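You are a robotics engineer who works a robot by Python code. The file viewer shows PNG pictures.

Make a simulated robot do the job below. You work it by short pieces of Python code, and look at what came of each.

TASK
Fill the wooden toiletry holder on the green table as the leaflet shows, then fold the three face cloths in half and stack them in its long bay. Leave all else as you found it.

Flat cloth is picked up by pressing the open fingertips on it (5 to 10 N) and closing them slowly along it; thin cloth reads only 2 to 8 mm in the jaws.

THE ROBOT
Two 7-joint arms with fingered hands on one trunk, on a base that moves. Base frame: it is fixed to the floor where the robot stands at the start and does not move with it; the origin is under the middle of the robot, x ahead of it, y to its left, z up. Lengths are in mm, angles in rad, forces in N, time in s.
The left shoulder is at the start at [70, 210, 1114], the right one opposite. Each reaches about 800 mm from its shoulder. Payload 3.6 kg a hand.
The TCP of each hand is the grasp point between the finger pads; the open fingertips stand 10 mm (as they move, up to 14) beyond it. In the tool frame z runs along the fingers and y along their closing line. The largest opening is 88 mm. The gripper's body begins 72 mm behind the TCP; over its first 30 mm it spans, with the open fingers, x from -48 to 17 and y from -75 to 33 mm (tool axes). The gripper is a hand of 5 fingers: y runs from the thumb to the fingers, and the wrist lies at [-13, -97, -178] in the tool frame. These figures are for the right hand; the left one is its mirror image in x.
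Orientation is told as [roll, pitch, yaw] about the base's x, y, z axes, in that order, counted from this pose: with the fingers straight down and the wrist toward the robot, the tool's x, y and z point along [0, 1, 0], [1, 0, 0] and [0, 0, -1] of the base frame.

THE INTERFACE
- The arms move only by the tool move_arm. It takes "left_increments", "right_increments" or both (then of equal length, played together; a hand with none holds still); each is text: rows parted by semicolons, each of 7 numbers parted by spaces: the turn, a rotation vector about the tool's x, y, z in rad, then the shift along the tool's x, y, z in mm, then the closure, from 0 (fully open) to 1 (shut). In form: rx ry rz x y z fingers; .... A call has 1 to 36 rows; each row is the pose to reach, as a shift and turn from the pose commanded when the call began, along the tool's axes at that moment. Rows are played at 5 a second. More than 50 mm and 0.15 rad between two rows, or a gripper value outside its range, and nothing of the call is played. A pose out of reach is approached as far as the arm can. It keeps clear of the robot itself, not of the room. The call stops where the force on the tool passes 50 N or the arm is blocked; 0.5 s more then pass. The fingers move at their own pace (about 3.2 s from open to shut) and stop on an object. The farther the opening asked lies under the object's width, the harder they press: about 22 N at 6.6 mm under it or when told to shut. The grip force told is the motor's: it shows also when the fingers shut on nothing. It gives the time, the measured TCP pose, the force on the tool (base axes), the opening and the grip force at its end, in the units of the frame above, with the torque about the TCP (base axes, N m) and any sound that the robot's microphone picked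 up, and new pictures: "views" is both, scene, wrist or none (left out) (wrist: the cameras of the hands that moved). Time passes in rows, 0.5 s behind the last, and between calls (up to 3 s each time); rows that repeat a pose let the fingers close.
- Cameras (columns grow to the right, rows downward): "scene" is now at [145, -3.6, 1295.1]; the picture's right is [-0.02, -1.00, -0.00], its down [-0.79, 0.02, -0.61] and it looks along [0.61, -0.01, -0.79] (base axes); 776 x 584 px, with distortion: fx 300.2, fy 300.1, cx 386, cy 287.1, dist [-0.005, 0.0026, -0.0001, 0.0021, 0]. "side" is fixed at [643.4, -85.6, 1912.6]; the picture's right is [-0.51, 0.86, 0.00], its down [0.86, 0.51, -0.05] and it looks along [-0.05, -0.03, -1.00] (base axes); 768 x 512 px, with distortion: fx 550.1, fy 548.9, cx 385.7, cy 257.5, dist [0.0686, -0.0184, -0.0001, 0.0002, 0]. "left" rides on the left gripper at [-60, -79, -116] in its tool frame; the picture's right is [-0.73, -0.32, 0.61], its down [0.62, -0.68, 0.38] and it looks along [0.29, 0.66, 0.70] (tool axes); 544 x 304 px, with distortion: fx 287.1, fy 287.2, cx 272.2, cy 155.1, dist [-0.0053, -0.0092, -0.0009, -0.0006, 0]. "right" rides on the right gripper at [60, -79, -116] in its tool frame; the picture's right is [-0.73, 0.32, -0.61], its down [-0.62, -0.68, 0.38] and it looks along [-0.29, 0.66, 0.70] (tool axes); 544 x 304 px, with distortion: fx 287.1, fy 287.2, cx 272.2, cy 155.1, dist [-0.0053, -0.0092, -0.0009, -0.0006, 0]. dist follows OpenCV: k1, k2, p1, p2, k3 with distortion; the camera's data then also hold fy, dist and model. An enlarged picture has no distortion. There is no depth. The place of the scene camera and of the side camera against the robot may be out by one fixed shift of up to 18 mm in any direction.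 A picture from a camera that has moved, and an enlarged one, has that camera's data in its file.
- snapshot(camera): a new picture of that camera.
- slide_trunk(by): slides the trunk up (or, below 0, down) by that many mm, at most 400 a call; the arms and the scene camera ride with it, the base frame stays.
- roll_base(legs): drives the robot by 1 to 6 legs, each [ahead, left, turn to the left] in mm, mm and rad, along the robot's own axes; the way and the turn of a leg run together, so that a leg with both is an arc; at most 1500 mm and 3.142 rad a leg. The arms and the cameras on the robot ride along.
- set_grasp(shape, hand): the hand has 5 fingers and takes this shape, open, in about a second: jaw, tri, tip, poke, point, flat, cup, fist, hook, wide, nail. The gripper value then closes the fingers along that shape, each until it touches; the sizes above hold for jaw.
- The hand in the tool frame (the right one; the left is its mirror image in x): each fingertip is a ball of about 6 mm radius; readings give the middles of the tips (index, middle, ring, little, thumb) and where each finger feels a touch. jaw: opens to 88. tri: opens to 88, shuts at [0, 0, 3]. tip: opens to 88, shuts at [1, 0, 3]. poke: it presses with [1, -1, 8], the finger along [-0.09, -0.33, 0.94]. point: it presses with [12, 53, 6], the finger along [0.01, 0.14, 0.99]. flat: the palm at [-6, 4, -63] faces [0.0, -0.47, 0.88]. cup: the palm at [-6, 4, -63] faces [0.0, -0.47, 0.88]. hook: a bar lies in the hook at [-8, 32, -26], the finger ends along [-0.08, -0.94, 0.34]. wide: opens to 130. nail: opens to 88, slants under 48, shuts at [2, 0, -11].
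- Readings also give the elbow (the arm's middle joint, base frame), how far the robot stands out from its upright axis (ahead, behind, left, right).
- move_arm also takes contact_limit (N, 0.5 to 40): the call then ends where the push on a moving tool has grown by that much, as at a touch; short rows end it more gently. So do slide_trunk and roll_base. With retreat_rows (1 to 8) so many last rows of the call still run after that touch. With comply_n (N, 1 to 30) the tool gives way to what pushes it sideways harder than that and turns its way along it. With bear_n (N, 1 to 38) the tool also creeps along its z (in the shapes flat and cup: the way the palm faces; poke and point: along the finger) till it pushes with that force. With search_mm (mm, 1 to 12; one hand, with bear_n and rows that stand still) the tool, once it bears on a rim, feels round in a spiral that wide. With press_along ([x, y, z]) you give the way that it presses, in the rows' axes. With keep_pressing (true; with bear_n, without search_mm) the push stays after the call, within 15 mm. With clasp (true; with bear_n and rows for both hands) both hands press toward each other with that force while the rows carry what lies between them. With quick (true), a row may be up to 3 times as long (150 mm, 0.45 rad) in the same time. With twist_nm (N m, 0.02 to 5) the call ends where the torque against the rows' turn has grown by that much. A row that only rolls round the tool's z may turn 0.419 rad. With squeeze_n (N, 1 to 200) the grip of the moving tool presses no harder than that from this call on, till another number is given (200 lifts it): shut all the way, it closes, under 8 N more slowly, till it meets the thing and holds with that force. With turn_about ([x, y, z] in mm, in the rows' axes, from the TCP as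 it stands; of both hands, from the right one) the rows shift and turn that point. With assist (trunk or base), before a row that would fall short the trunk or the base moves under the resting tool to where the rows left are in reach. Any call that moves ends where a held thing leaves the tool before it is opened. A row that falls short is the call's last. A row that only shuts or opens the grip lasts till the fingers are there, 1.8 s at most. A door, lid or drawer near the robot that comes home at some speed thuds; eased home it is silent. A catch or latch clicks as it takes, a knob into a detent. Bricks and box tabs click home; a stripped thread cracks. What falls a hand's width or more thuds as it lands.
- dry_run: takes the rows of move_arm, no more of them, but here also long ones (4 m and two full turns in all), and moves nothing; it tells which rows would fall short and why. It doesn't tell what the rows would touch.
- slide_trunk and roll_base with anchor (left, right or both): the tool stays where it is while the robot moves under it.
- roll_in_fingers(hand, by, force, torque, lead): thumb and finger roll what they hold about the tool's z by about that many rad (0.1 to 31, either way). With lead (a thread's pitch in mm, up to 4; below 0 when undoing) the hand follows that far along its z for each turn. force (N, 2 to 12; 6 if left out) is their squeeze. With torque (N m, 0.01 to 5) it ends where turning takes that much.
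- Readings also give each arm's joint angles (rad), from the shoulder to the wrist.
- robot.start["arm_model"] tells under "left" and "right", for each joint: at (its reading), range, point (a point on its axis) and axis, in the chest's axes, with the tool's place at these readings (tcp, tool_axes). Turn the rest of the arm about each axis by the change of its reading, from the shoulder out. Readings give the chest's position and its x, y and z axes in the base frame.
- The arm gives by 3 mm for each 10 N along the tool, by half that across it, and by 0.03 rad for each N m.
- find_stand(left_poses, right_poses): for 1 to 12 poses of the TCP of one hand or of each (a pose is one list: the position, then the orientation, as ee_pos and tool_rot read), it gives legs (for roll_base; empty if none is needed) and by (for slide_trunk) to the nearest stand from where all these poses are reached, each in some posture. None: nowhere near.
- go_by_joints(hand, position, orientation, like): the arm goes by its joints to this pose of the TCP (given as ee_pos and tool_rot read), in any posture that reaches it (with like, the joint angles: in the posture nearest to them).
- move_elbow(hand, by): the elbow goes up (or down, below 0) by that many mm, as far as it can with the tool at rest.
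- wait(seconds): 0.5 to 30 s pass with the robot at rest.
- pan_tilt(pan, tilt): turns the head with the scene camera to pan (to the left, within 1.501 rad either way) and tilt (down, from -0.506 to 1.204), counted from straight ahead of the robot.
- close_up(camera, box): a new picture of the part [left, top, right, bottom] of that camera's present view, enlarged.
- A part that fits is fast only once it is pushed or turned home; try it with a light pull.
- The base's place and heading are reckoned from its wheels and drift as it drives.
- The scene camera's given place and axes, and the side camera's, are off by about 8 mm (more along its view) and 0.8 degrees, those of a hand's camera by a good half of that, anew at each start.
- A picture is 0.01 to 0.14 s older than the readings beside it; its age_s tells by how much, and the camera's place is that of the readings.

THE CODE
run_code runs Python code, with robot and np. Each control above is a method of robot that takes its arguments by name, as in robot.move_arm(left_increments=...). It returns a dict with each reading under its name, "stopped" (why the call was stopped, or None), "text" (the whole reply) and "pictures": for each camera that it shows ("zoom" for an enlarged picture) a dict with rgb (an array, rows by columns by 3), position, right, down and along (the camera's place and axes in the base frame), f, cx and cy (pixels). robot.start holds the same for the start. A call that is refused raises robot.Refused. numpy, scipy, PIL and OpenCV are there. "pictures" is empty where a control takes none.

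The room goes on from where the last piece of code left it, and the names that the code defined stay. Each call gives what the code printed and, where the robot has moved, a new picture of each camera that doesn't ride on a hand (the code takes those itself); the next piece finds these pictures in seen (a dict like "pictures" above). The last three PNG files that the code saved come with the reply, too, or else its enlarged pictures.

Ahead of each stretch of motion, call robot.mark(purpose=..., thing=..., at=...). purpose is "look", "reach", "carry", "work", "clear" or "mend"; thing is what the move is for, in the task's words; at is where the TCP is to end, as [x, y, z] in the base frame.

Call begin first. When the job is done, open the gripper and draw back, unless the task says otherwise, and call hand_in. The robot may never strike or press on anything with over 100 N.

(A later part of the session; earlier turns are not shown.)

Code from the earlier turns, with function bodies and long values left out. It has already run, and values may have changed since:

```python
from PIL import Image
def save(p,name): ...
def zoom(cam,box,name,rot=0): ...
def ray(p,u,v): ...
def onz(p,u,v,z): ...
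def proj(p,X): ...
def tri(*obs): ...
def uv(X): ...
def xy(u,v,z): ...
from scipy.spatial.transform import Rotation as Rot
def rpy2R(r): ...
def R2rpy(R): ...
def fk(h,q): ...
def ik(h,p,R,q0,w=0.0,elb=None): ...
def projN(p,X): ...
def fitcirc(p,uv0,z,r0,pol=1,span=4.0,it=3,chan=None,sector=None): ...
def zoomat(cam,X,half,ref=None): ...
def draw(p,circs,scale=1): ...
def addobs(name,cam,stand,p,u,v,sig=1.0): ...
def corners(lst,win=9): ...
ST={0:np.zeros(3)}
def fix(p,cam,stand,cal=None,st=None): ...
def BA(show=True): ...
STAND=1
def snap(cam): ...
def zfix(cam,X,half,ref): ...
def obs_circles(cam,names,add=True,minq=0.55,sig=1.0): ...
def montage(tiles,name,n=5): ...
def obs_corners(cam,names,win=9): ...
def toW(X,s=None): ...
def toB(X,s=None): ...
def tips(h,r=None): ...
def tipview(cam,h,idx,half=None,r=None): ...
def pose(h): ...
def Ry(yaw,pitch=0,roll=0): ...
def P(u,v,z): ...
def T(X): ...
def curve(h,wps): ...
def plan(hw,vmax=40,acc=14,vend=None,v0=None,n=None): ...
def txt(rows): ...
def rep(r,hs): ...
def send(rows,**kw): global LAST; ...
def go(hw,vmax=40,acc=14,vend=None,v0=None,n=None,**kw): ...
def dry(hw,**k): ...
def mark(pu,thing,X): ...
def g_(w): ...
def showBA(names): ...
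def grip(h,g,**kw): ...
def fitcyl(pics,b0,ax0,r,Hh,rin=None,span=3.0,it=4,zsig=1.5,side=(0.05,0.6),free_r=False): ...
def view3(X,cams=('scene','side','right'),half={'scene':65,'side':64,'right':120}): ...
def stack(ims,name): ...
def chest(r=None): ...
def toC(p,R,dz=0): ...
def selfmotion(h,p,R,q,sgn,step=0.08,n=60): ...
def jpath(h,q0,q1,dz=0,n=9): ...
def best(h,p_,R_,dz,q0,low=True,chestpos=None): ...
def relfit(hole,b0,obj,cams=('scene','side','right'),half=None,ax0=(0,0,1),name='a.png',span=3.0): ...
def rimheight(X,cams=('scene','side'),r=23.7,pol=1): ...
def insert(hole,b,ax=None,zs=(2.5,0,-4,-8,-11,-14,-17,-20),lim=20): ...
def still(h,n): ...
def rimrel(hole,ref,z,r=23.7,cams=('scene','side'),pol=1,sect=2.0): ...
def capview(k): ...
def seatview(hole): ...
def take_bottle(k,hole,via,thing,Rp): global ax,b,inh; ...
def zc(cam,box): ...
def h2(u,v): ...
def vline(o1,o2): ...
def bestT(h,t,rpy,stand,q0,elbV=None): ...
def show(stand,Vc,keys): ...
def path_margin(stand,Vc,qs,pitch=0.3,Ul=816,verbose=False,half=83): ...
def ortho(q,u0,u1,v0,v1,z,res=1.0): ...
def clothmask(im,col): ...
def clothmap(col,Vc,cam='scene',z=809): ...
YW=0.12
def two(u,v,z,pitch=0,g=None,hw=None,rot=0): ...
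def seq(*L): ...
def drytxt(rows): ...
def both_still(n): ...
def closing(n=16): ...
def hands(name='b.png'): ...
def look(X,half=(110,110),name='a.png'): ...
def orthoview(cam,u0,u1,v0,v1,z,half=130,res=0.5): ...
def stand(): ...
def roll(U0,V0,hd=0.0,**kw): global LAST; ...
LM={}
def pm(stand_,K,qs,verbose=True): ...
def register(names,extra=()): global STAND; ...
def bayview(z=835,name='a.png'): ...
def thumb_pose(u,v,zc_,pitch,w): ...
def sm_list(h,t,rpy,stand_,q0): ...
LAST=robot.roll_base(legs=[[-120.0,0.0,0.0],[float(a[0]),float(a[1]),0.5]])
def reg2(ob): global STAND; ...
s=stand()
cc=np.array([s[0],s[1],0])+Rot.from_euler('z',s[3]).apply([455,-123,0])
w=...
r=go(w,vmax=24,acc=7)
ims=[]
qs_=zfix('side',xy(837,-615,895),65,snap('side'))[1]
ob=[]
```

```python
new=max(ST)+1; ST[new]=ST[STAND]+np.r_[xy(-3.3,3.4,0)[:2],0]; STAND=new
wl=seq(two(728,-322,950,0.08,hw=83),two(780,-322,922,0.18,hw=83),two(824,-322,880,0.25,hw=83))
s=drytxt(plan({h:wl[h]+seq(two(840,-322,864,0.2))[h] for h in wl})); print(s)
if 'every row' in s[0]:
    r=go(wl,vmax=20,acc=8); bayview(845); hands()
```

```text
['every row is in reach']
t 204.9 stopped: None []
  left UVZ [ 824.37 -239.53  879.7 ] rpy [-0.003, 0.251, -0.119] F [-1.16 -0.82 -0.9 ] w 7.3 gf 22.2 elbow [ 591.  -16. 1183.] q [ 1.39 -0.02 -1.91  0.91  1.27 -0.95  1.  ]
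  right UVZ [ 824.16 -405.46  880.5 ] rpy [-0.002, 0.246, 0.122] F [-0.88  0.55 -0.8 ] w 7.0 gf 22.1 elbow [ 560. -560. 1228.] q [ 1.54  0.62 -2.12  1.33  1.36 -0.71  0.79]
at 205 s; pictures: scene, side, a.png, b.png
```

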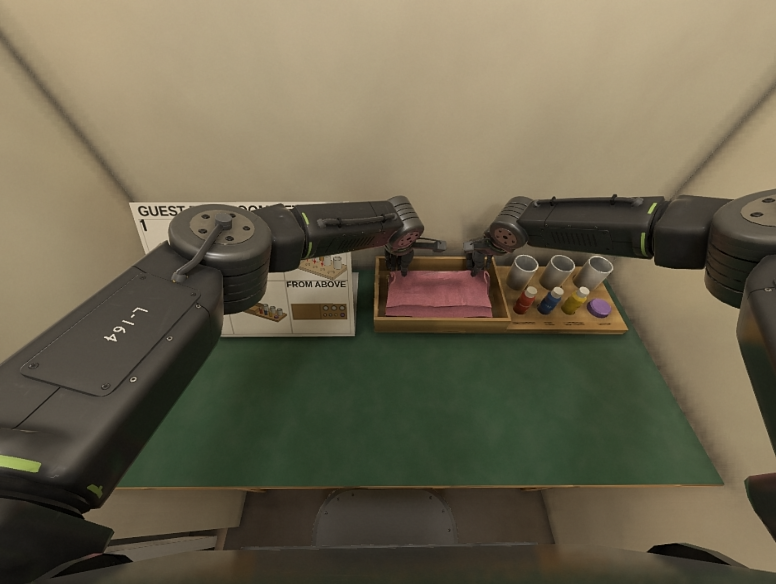

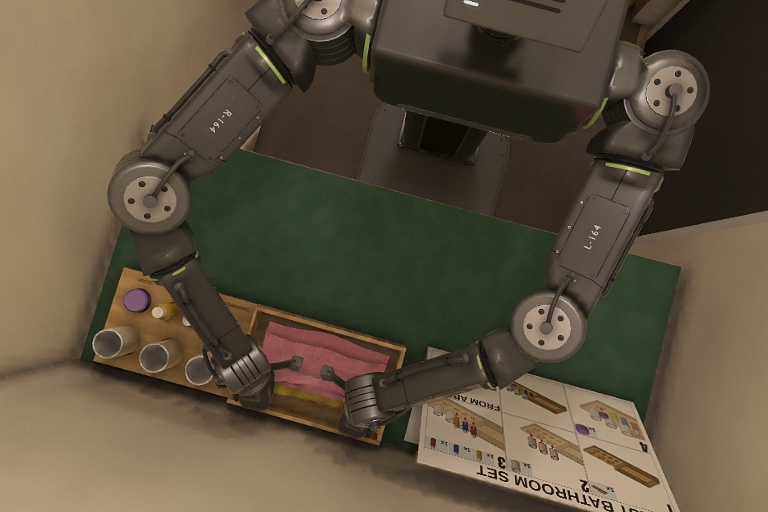

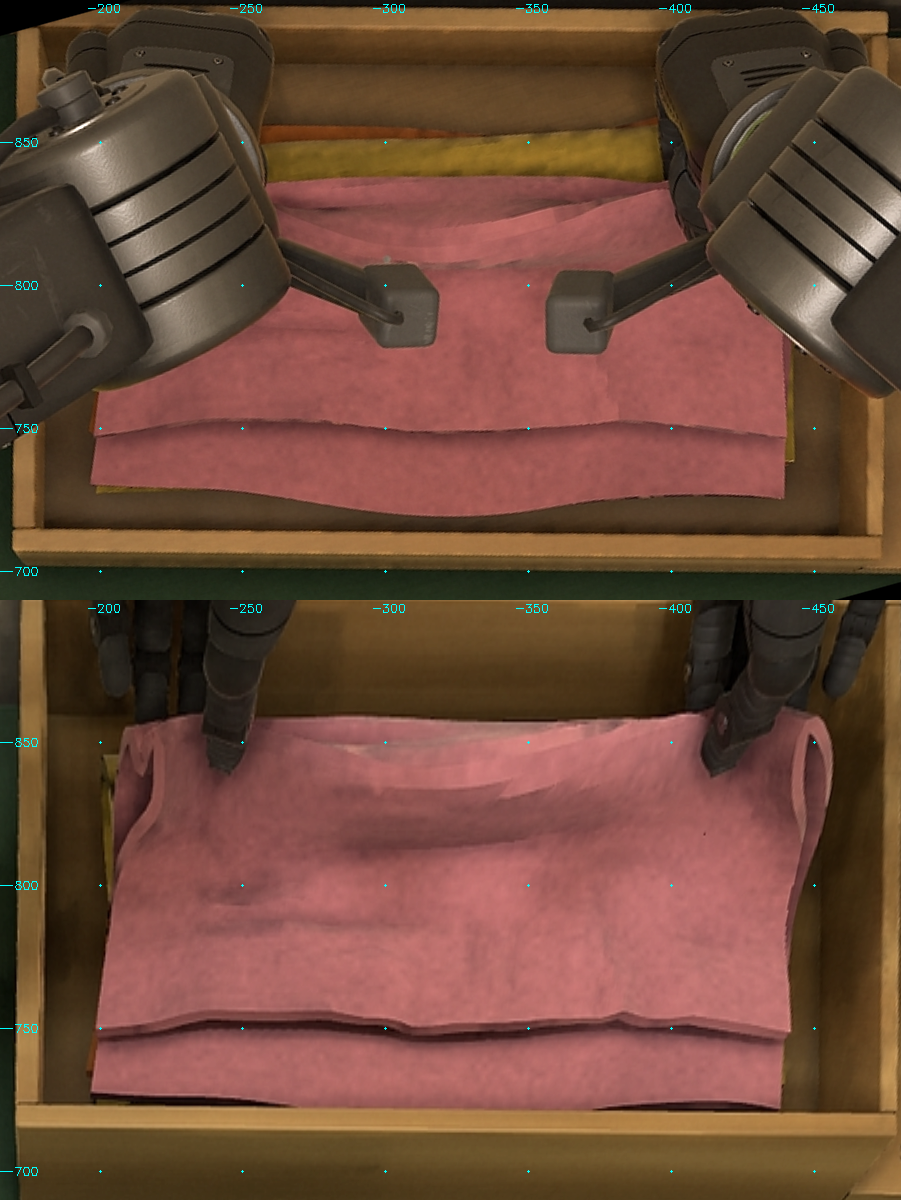

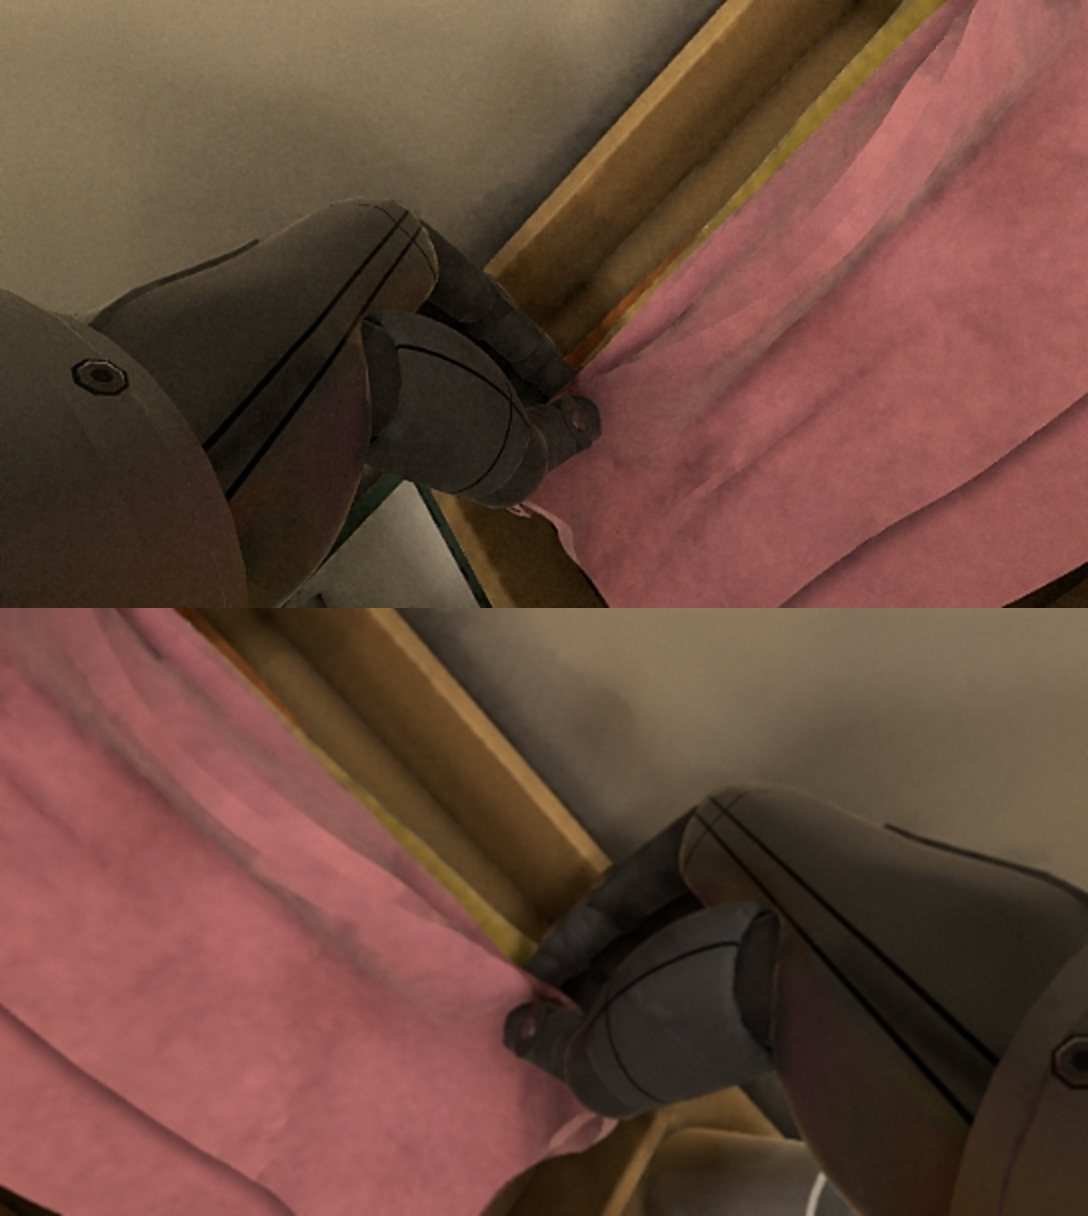

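```python
r=go(seq(two(833,-322,871,0.2,hw=83),two(838,-322,864,0.12,hw=83)),vmax=10,acc=6)
r=send({h:np.array([[0,0,0,0,0,0,g_(24)]]) for h in('left','right')})
def thumbs(u,zc_,pitch,w,hw=80,vc=-322):
    o={}
    for h,s in(('left',1),('right',-1)):
        R_=Ry(-YW*s,pitch); o[h]=(P(u,vc+s*hw,zc_)-R_@np.array([0,-(w/2+6),2.5]),R_,g_(w))
    return o
print([T(tips(h)[[1,4]]) for h in('left','right')])
mark('work','pink face cloth',P(800,-402,862))
w=seq(thumbs(816,871,-0.12,34,hw=85),thumbs(806,868,-0.35,42,hw=85),thumbs(800,860,-0.45,44,hw=85))
print(drytxt(plan({h:w[h]+seq(thumbs(775,847,-0.45,44,hw=85))[h] for h in w})))
r=go(w,vmax=22,acc=8); bayview(850); hands()
```

```text
t 206.5 stopped: None []
  left UVZ [ 838.37 -239.52  863.9 ] rpy [0.005, 0.12, -0.12] F [-0.78 -0.2   0.2 ] w 7.0 gf 21.2 elbow [ 587.  -11. 1166.] q [ 1.33 -0.01 -1.89  0.94  1.04 -0.88  1.13]
  right UVZ [ 837.07 -405.26  864.  ] rpy [0.005, 0.124, 0.122] F [-0.45  0.64  0.  ] w 6.6 gf 22.4 elbow [ 559. -561. 1218.] q [ 1.52  0.62 -2.15  1.33  1.16 -0.58  0.97]
t 207.8 stopped: None []
  left UVZ [ 838.42 -239.33  863.9 ] rpy [0.004, 0.12, -0.119] F [-0.82  0.02 -0.3 ] w 25.5 gf 0.0 elbow [ 587.  -11. 1166.] q [ 1.33 -0.01 -1.89  0.94  1.04 -0.88  1.13]
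  right UVZ [ 837.37 -404.93  864.1 ] rpy [0.005, 0.124, 0.121] F [-0.85 -0.08 -0.6 ] w 24.8 gf 0.1 elbow [ 559. -560. 1218.] q [ 1.52  0.62 -2.15  1.33  1.16 -0.58  0.97]
Traceback (most recent call last):
  File "code83", line 9, in <module>
    print([T(tips(h)[[1,4]]) for h in('left','right')])
           ~^^^^^^^^^^^^^^^^
  File "code14", line 12, in T
    def T(X): return uv(toW(X))
                     ~~^^^^^^^^
  File "code5", line 3, in uv
    def uv(X): X=np.array(X); return np.array([X@Uv,X@Vv,X[2]])
                                                         ~^^^
IndexError: index 2 is out of bounds for axis 0 with size 2
at 208 s; pictures: scene, side
```

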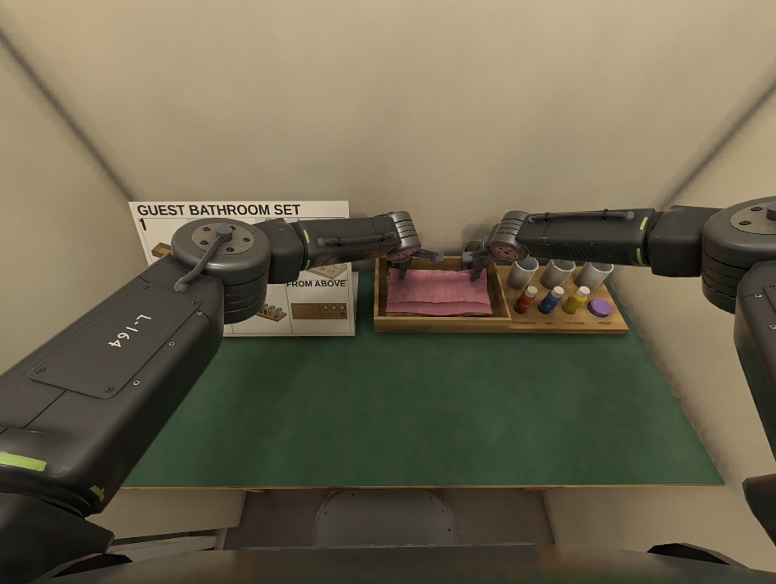

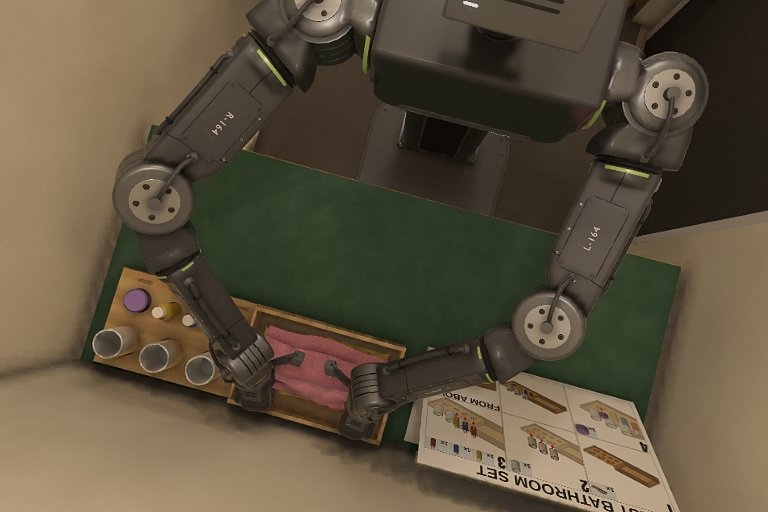

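```python
bayview(850); hands()
for h in ('left','right'):
    p=pose(h)
    print(h, np.round(T(p[0]),1))
    print([np.round(T(t),1) for t in tips(h)])
w=seq(thumbs(816,871,-0.12,34,hw=85),thumbs(806,868,-0.35,42,hw=85),thumbs(800,860,-0.45,44,hw=85))
for h in w:
    for x in w[h]: print(h,np.round(T(x[0]),1),x[2])
print(drytxt(plan(w)))
```

```text
left [ 838.4 -239.3  863.9]
[array([ 855.5, -246.5,  859. ]), array([ 857.3, -232.8,  859.2]), array([ 859.2, -217.9,  862.2]), array([ 863.7, -206.5,  871.1]), array([ 819.2, -236.9,  864.5])]
right [ 837.4 -404.9  864.1]
[array([ 853.6, -398.5,  859.2]), array([ 855.5, -411.5,  859. ]), array([ 858. , -426.1,  861.9]), array([ 861.5, -438.8,  870.7]), array([ 818.4, -406.8,  864.3])]
left [ 838.4 -239.7  876.2] 0.6136363636363636
left [ 830.3 -239.9  879.6] 0.5227272727272727
left [ 824.  -239.9  874.4] 0.5
right [ 838.4 -404.3  876.2] 0.6136363636363636
right [ 830.3 -404.1  879.6] 0.5227272727272727
right [ 824.  -404.1  874.4] 0.5
['every row is in reach']
at 208 s; pictures: scene, side, a.png, b.png
```

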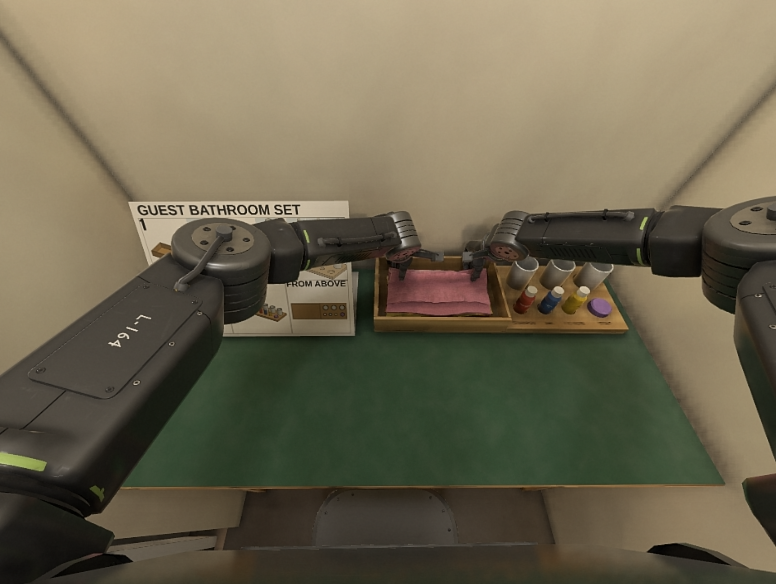

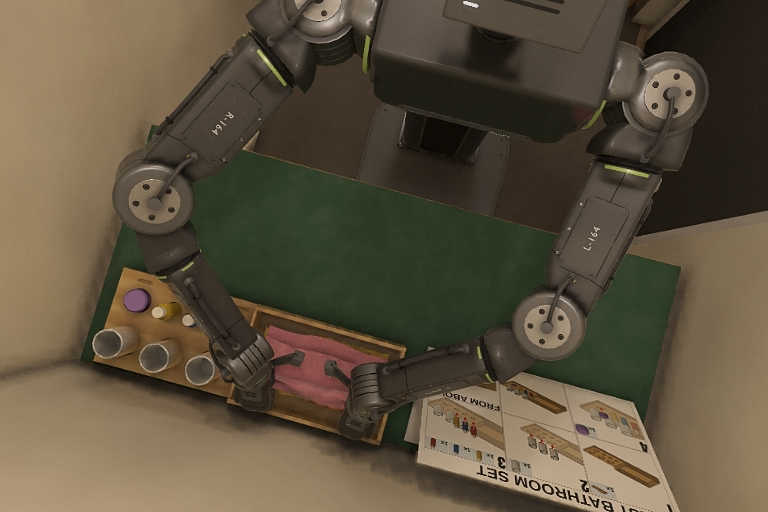

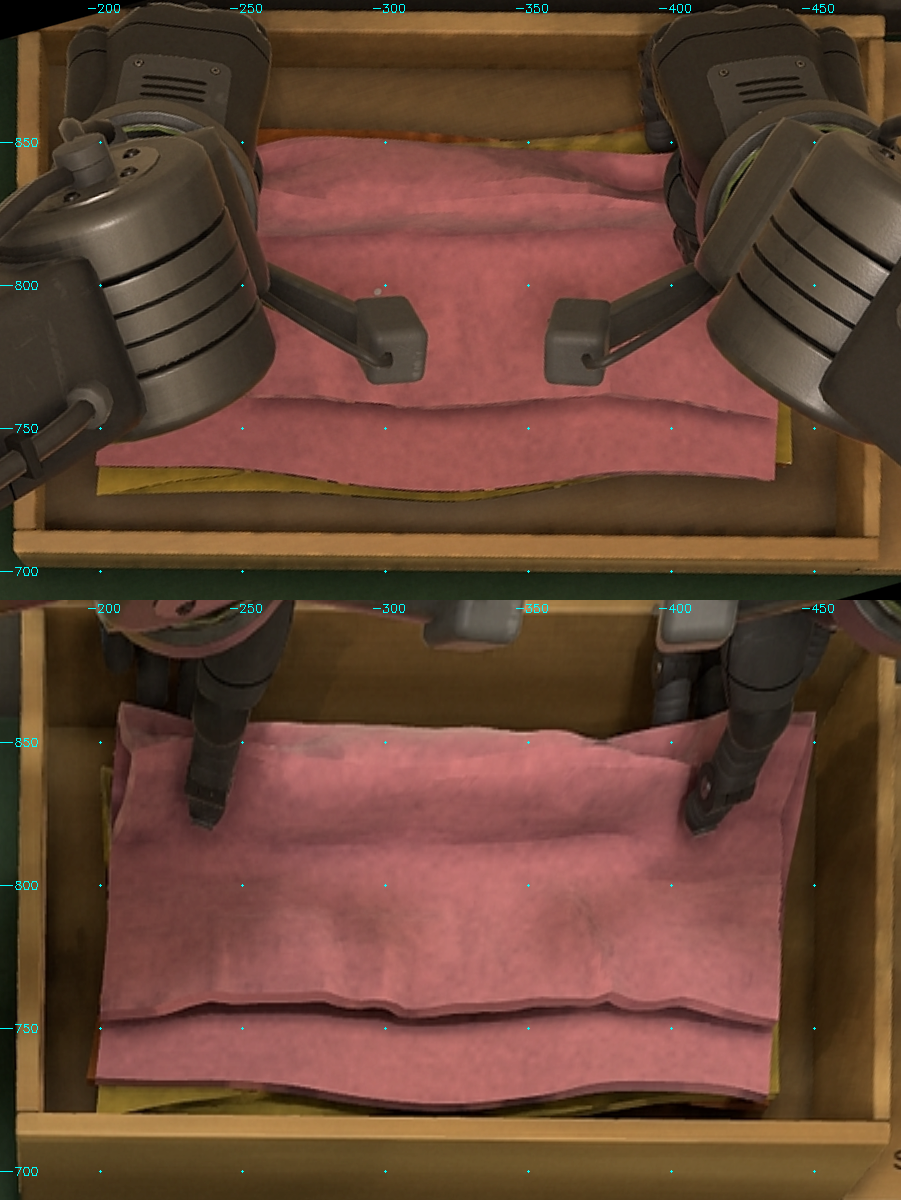

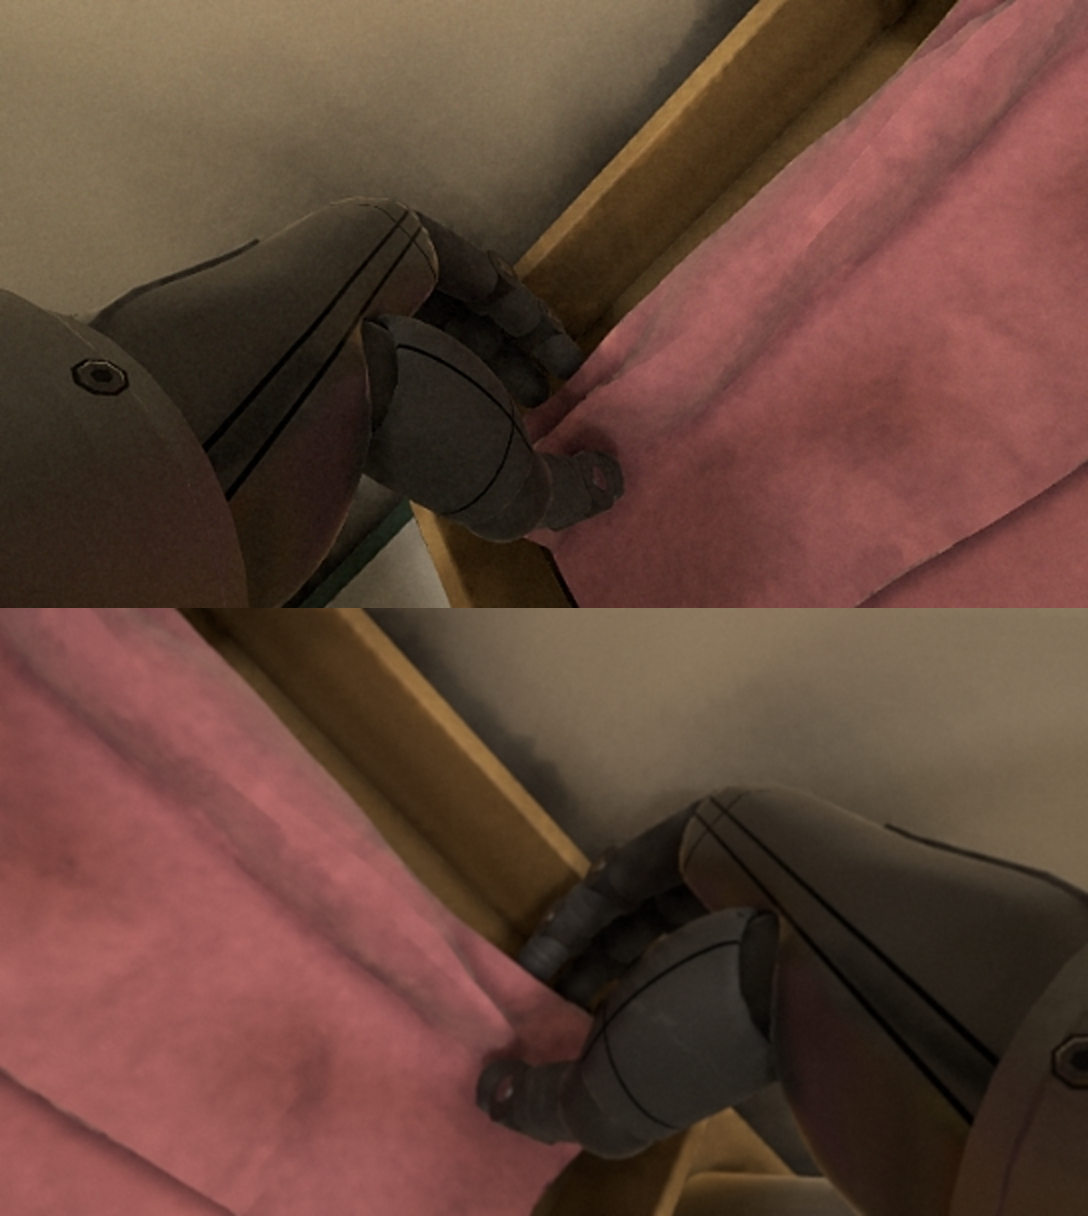

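```python
mark('work','pink face cloth',P(824,-404,874))
r=go(w,vmax=22,acc=8)
print(LAST['text'][:900])
bayview(850); hands()
for h in ('left','right'):
    print(h, np.round(T(pose(h)[0]),1))
    print([np.round(T(t),1) for t in tips(h)])
```

```text
t 210.7 stopped: None []
  left UVZ [ 823.33 -239.14  875.1 ] rpy [-0.0, -0.45, -0.12] F [0.83 1.12 1.9 ] w 43.0 gf 0.1 elbow [ 580.   33. 1144.] q [ 1.27  0.14 -2.01  1.38  0.05 -1.08  1.93]
  right UVZ [ 823.3  -404.08  874.5 ] rpy [-0.007, -0.449, 0.119] F [0.44 1.23 0.7 ] w 43.4 gf 0.1 elbow [ 491. -619. 1147.] q [ 1.12  0.87 -1.79  1.67 -0.23 -0.73  1.82]
time_s: 210.7
left_ee_pos: [855.3, -9.7, 875.1]
left_tool_rot: [0.0, -0.45, 0.147]
left_force: [0.5, 1.3, 1.9]
left_ft_torque: [-0.06, 0.19, -0.14]
left_grip_width: 43.0
left_finger_force: 0.1
left_shape: jaw
left_fingertips: [[-5.8, 27.0, 3.0], [9.1, 27.4, 3.3], [23.4, 28.0, -0.4], [34.7, 30.7, -9.8], [0.6, -28.2, 1.7]]
left_joint angles: [1.267, 0.138, -2.011, 1.382, 0.054, -1.082, 1.932]
left_elbow: [549.0, 189.0, 1144.0]
right_ee_pos: [898.8, -168.8, 874.5]
right_tool_rot: [-0.007, -0.449, 0.386]
right_force: [0.1, 1.3, 0.7]
right_ft_torque: [-0.09, 0.1, -0.13]
right_grip_width: 43.4
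right_finger_force: 0.1
right_shape: jaw
right_fingertips: [[6.3, 27.7, 2.8], [-10.4, 27.9, 2.9], [-23.2, 28.5, -0.3], [-36.0, 30.1, -10.8], [0.2, -28.3, 3.6]]
right_joint angles: [1.122, 0.869, -1.791, 1.672, -0.23, -0.73, 1.817]
right_elbow: [635.0, -464.0, 1147.0]
left joints allow a turn about the to
left [ 823.3 -239.1  875.1]
[array([ 848.1, -248. ,  884.1]), array([ 850.3, -233.2,  884. ]), array([ 851. , -218.9,  887.6]), array([ 850.7, -207.5,  897.3]), array([ 798.9, -235.6,  861.3])]
right [ 823.3 -404.1  874.5]
[array([ 848.6, -394.7,  884. ]), array([ 850.7, -411.3,  884.1]), array([ 851.3, -424.1,  887.3]), array([ 849.7, -437.1,  897.5]), array([ 799.5, -406.7,  859. ])]
at 211 s; pictures: scene, side, a.png, b.png
```

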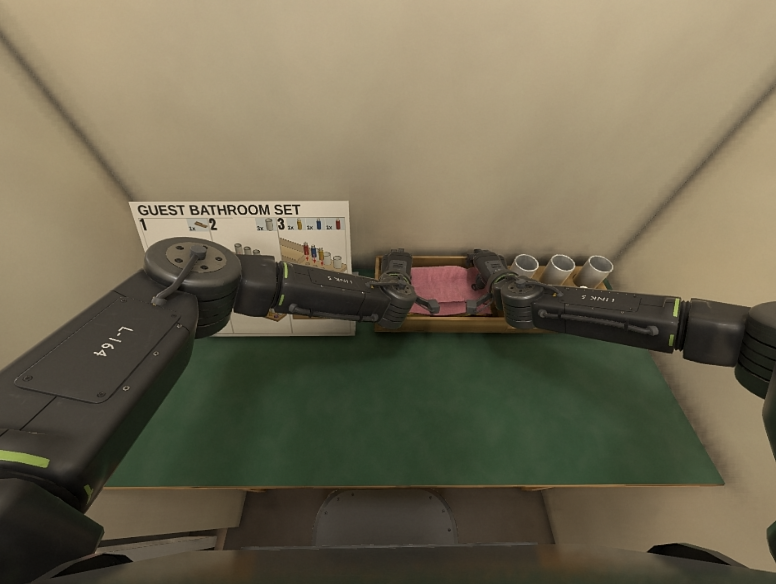

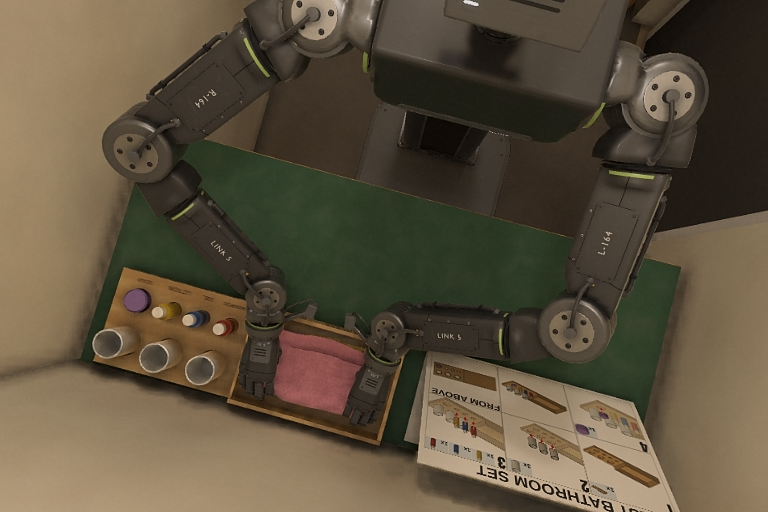

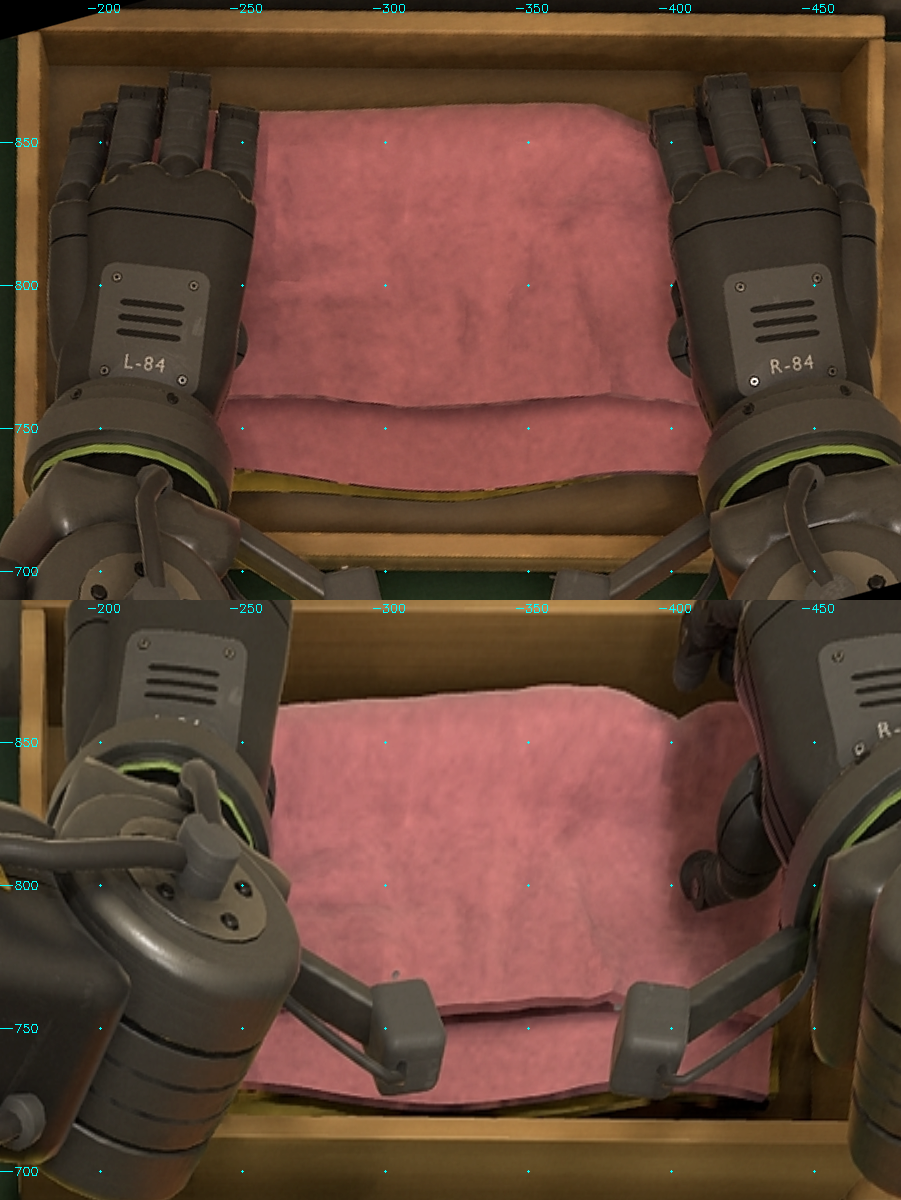

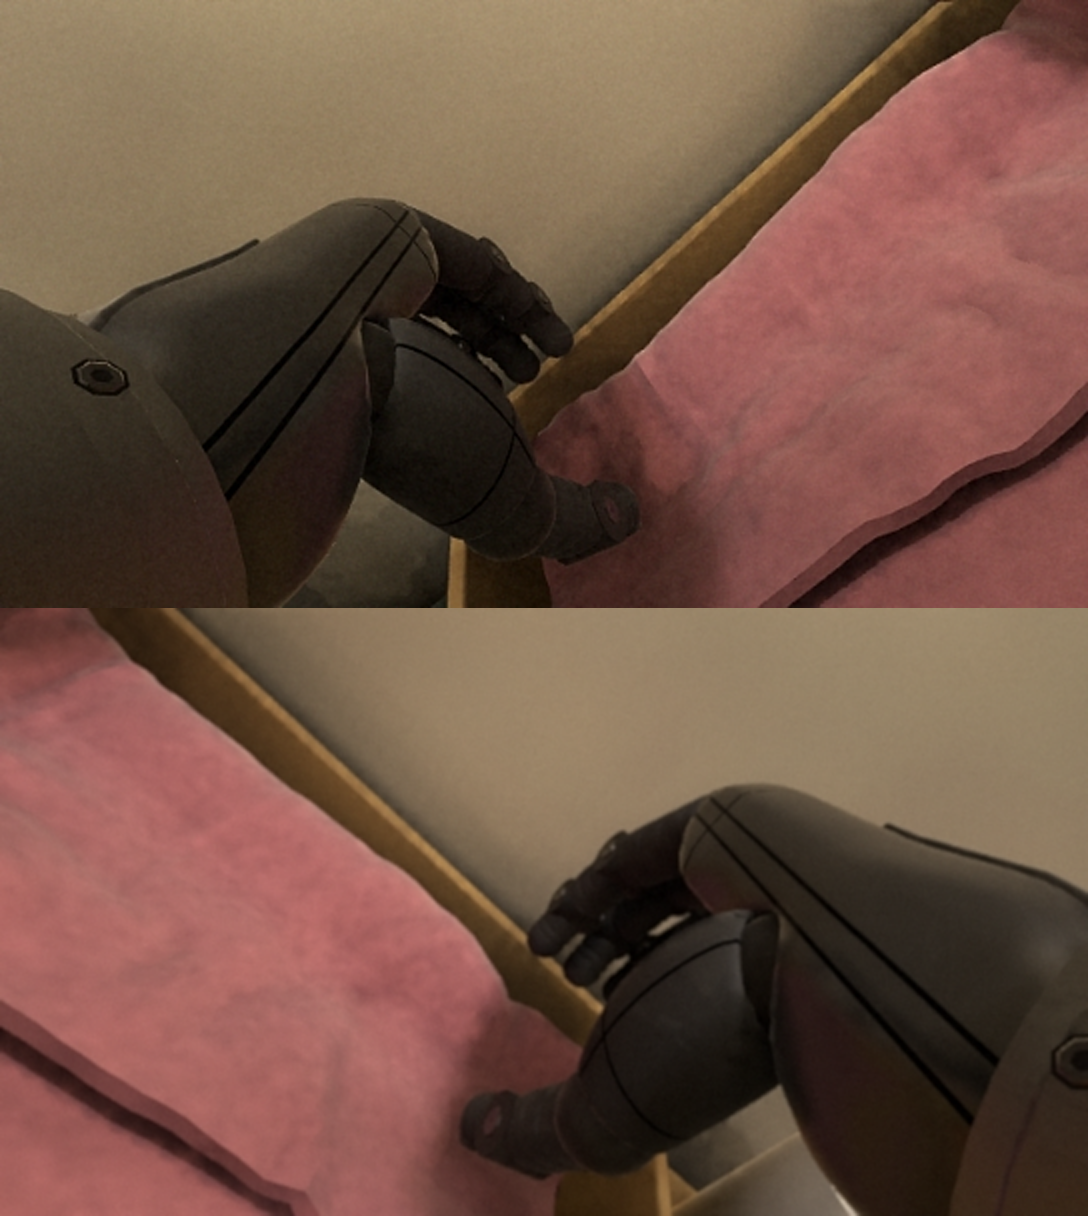

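```python
mark('work','pink face cloth',P(810,-404,861))
w=seq(thumbs(799,848,-0.45,44,hw=85),thumbs(795,846.5,-0.45,44,hw=85),thumbs(786,846.5,-0.45,44,hw=85))
print(drytxt(plan(w)))
r=go(w,vmax=7,acc=4)
bayview(850); hands()
for h in ('left','right'):
    print(h, np.round(T(pose(h)[0]),1))
    print([np.round(T(t),1) for t in tips(h)])
print([l for l in LAST['text'].split('\n') if 'touch' in l or 'sound' in l])
```

```text
['every row is in reach']
t 212.1 stopped: None []
  left UVZ [ 810.03 -239.65  860.2 ] rpy [0.002, -0.452, -0.122] F [0.68 0.95 1.7 ] w 43.0 gf 0.0 elbow [ 576.   33. 1132.] q [ 1.23  0.14 -2.02  1.39  0.01 -1.11  1.95]
  right UVZ [ 810.56 -404.02  860.8 ] rpy [0.003, -0.448, 0.115] F [0.25 1.28 0.5 ] w 43.4 gf 0.0 elbow [ 486. -621. 1140.] q [ 1.09  0.88 -1.8   1.68 -0.29 -0.74  1.87]
left [ 810.  -239.6  860.2]
[array([ 834.7, -248.5,  869.3]), array([ 837. , -233.8,  869.2]), array([ 837.7, -219.5,  872.8]), array([ 837.4, -208.1,  882.5]), array([ 785.7, -236. ,  846.4])]
right [ 810.6 -404.   860.8]
[array([ 835.8, -394.7,  870.3]), array([ 838. , -411.3,  870.2]), array([ 838.6, -424.1,  873.4]), array([ 837. , -437.2,  883.5]), array([ 787.3, -406.6,  845.9])]
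[]
at 212 s; pictures: scene, side, a.png, b.png
```

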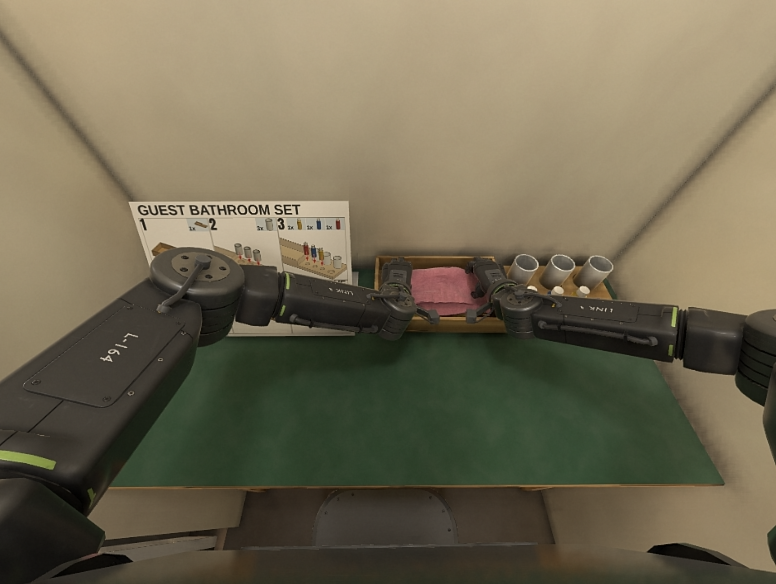

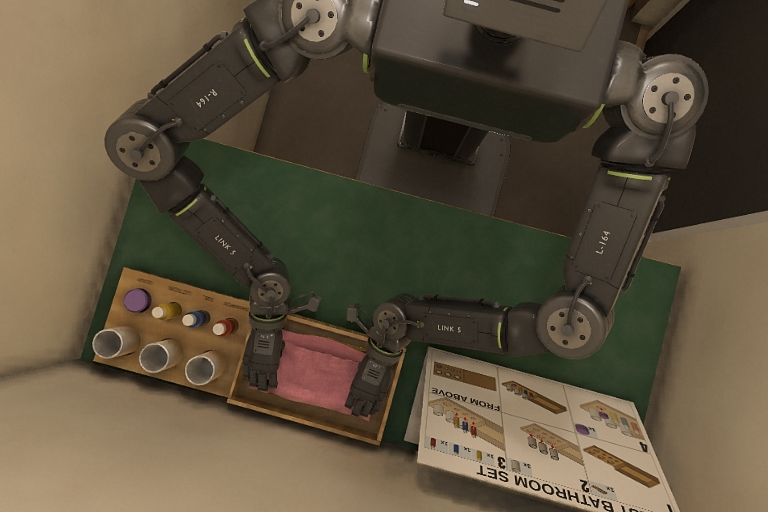

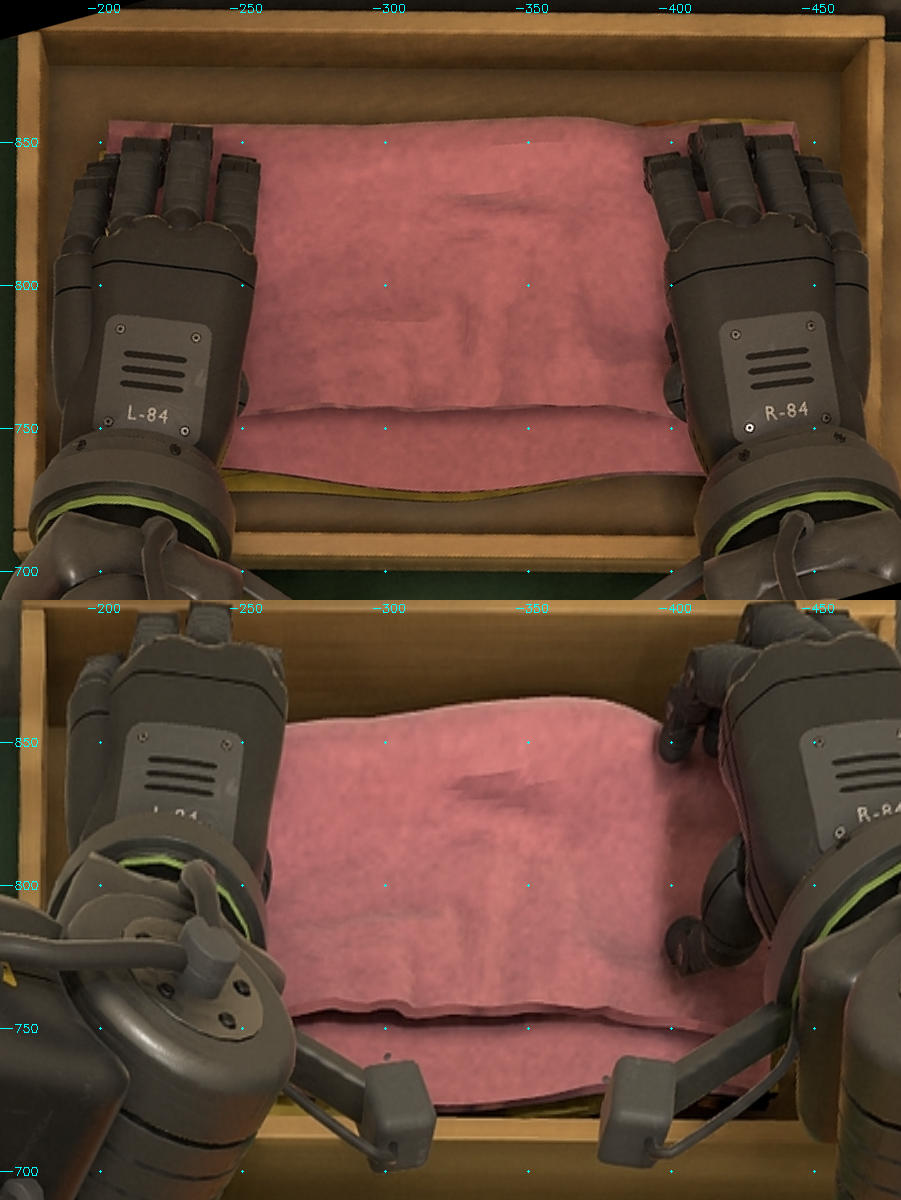

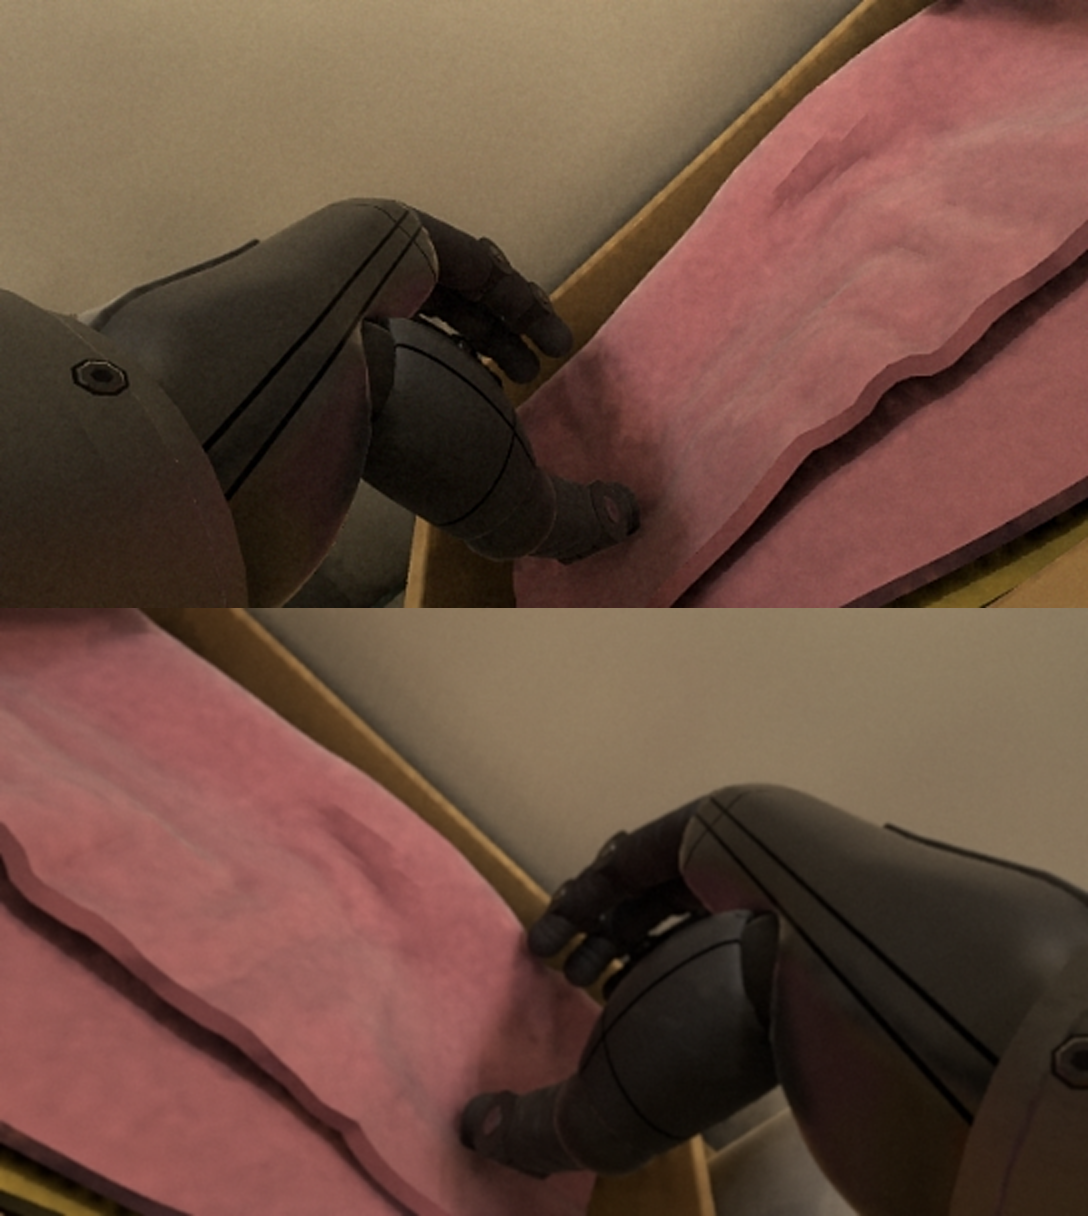

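```python
mark('work','pink face cloth',P(797,-404,860))
w=seq(thumbs(773,846,-0.45,44,hw=85))
print(drytxt(plan(w)))
r=go(w,vmax=4,acc=3)
bayview(850); hands()
for h in ('left','right'):
    print(h, np.round(T(pose(h)[0]),1))
    print([np.round(T(t),1) for t in tips(h)])
print([l for l in LAST['text'].split('\n') if 'touch' in l or 'sound' in l])
```

```text
['every row is in reach']
t 213.5 stopped: None []
  left UVZ [ 796.75 -240.06  860.9 ] rpy [0.002, -0.45, -0.122] F [0.8  1.02 1.6 ] w 43.4 gf 0.1 elbow [ 576.   37. 1134.] q [ 1.23  0.14 -2.03  1.44  0.01 -1.15  1.97]
  right UVZ [ 796.99 -404.35  860.4 ] rpy [0.005, -0.447, 0.122] F [0.36 1.67 0.3 ] w 43.4 gf 0.0 elbow [ 478. -627. 1141.] q [ 1.07  0.9  -1.8   1.73 -0.32 -0.76  1.87]
left [ 796.8 -240.1  860.9]
[array([ 821.5, -248.9,  869.9]), array([ 823.8, -234.2,  869.9]), array([ 824.4, -219.9,  873.5]), array([ 824.2, -208.5,  883.1]), array([ 772.4, -236.5,  847.1])]
right [ 797.  -404.3  860.4]
[array([ 822.2, -394.9,  869.9]), array([ 824.5, -411.4,  869.8]), array([ 825.2, -424.3,  872.9]), array([ 823.8, -437.4,  883. ]), array([ 773.7, -407.1,  845.5])]
[]
at 214 s; pictures: scene, side, a.png, b.png
```

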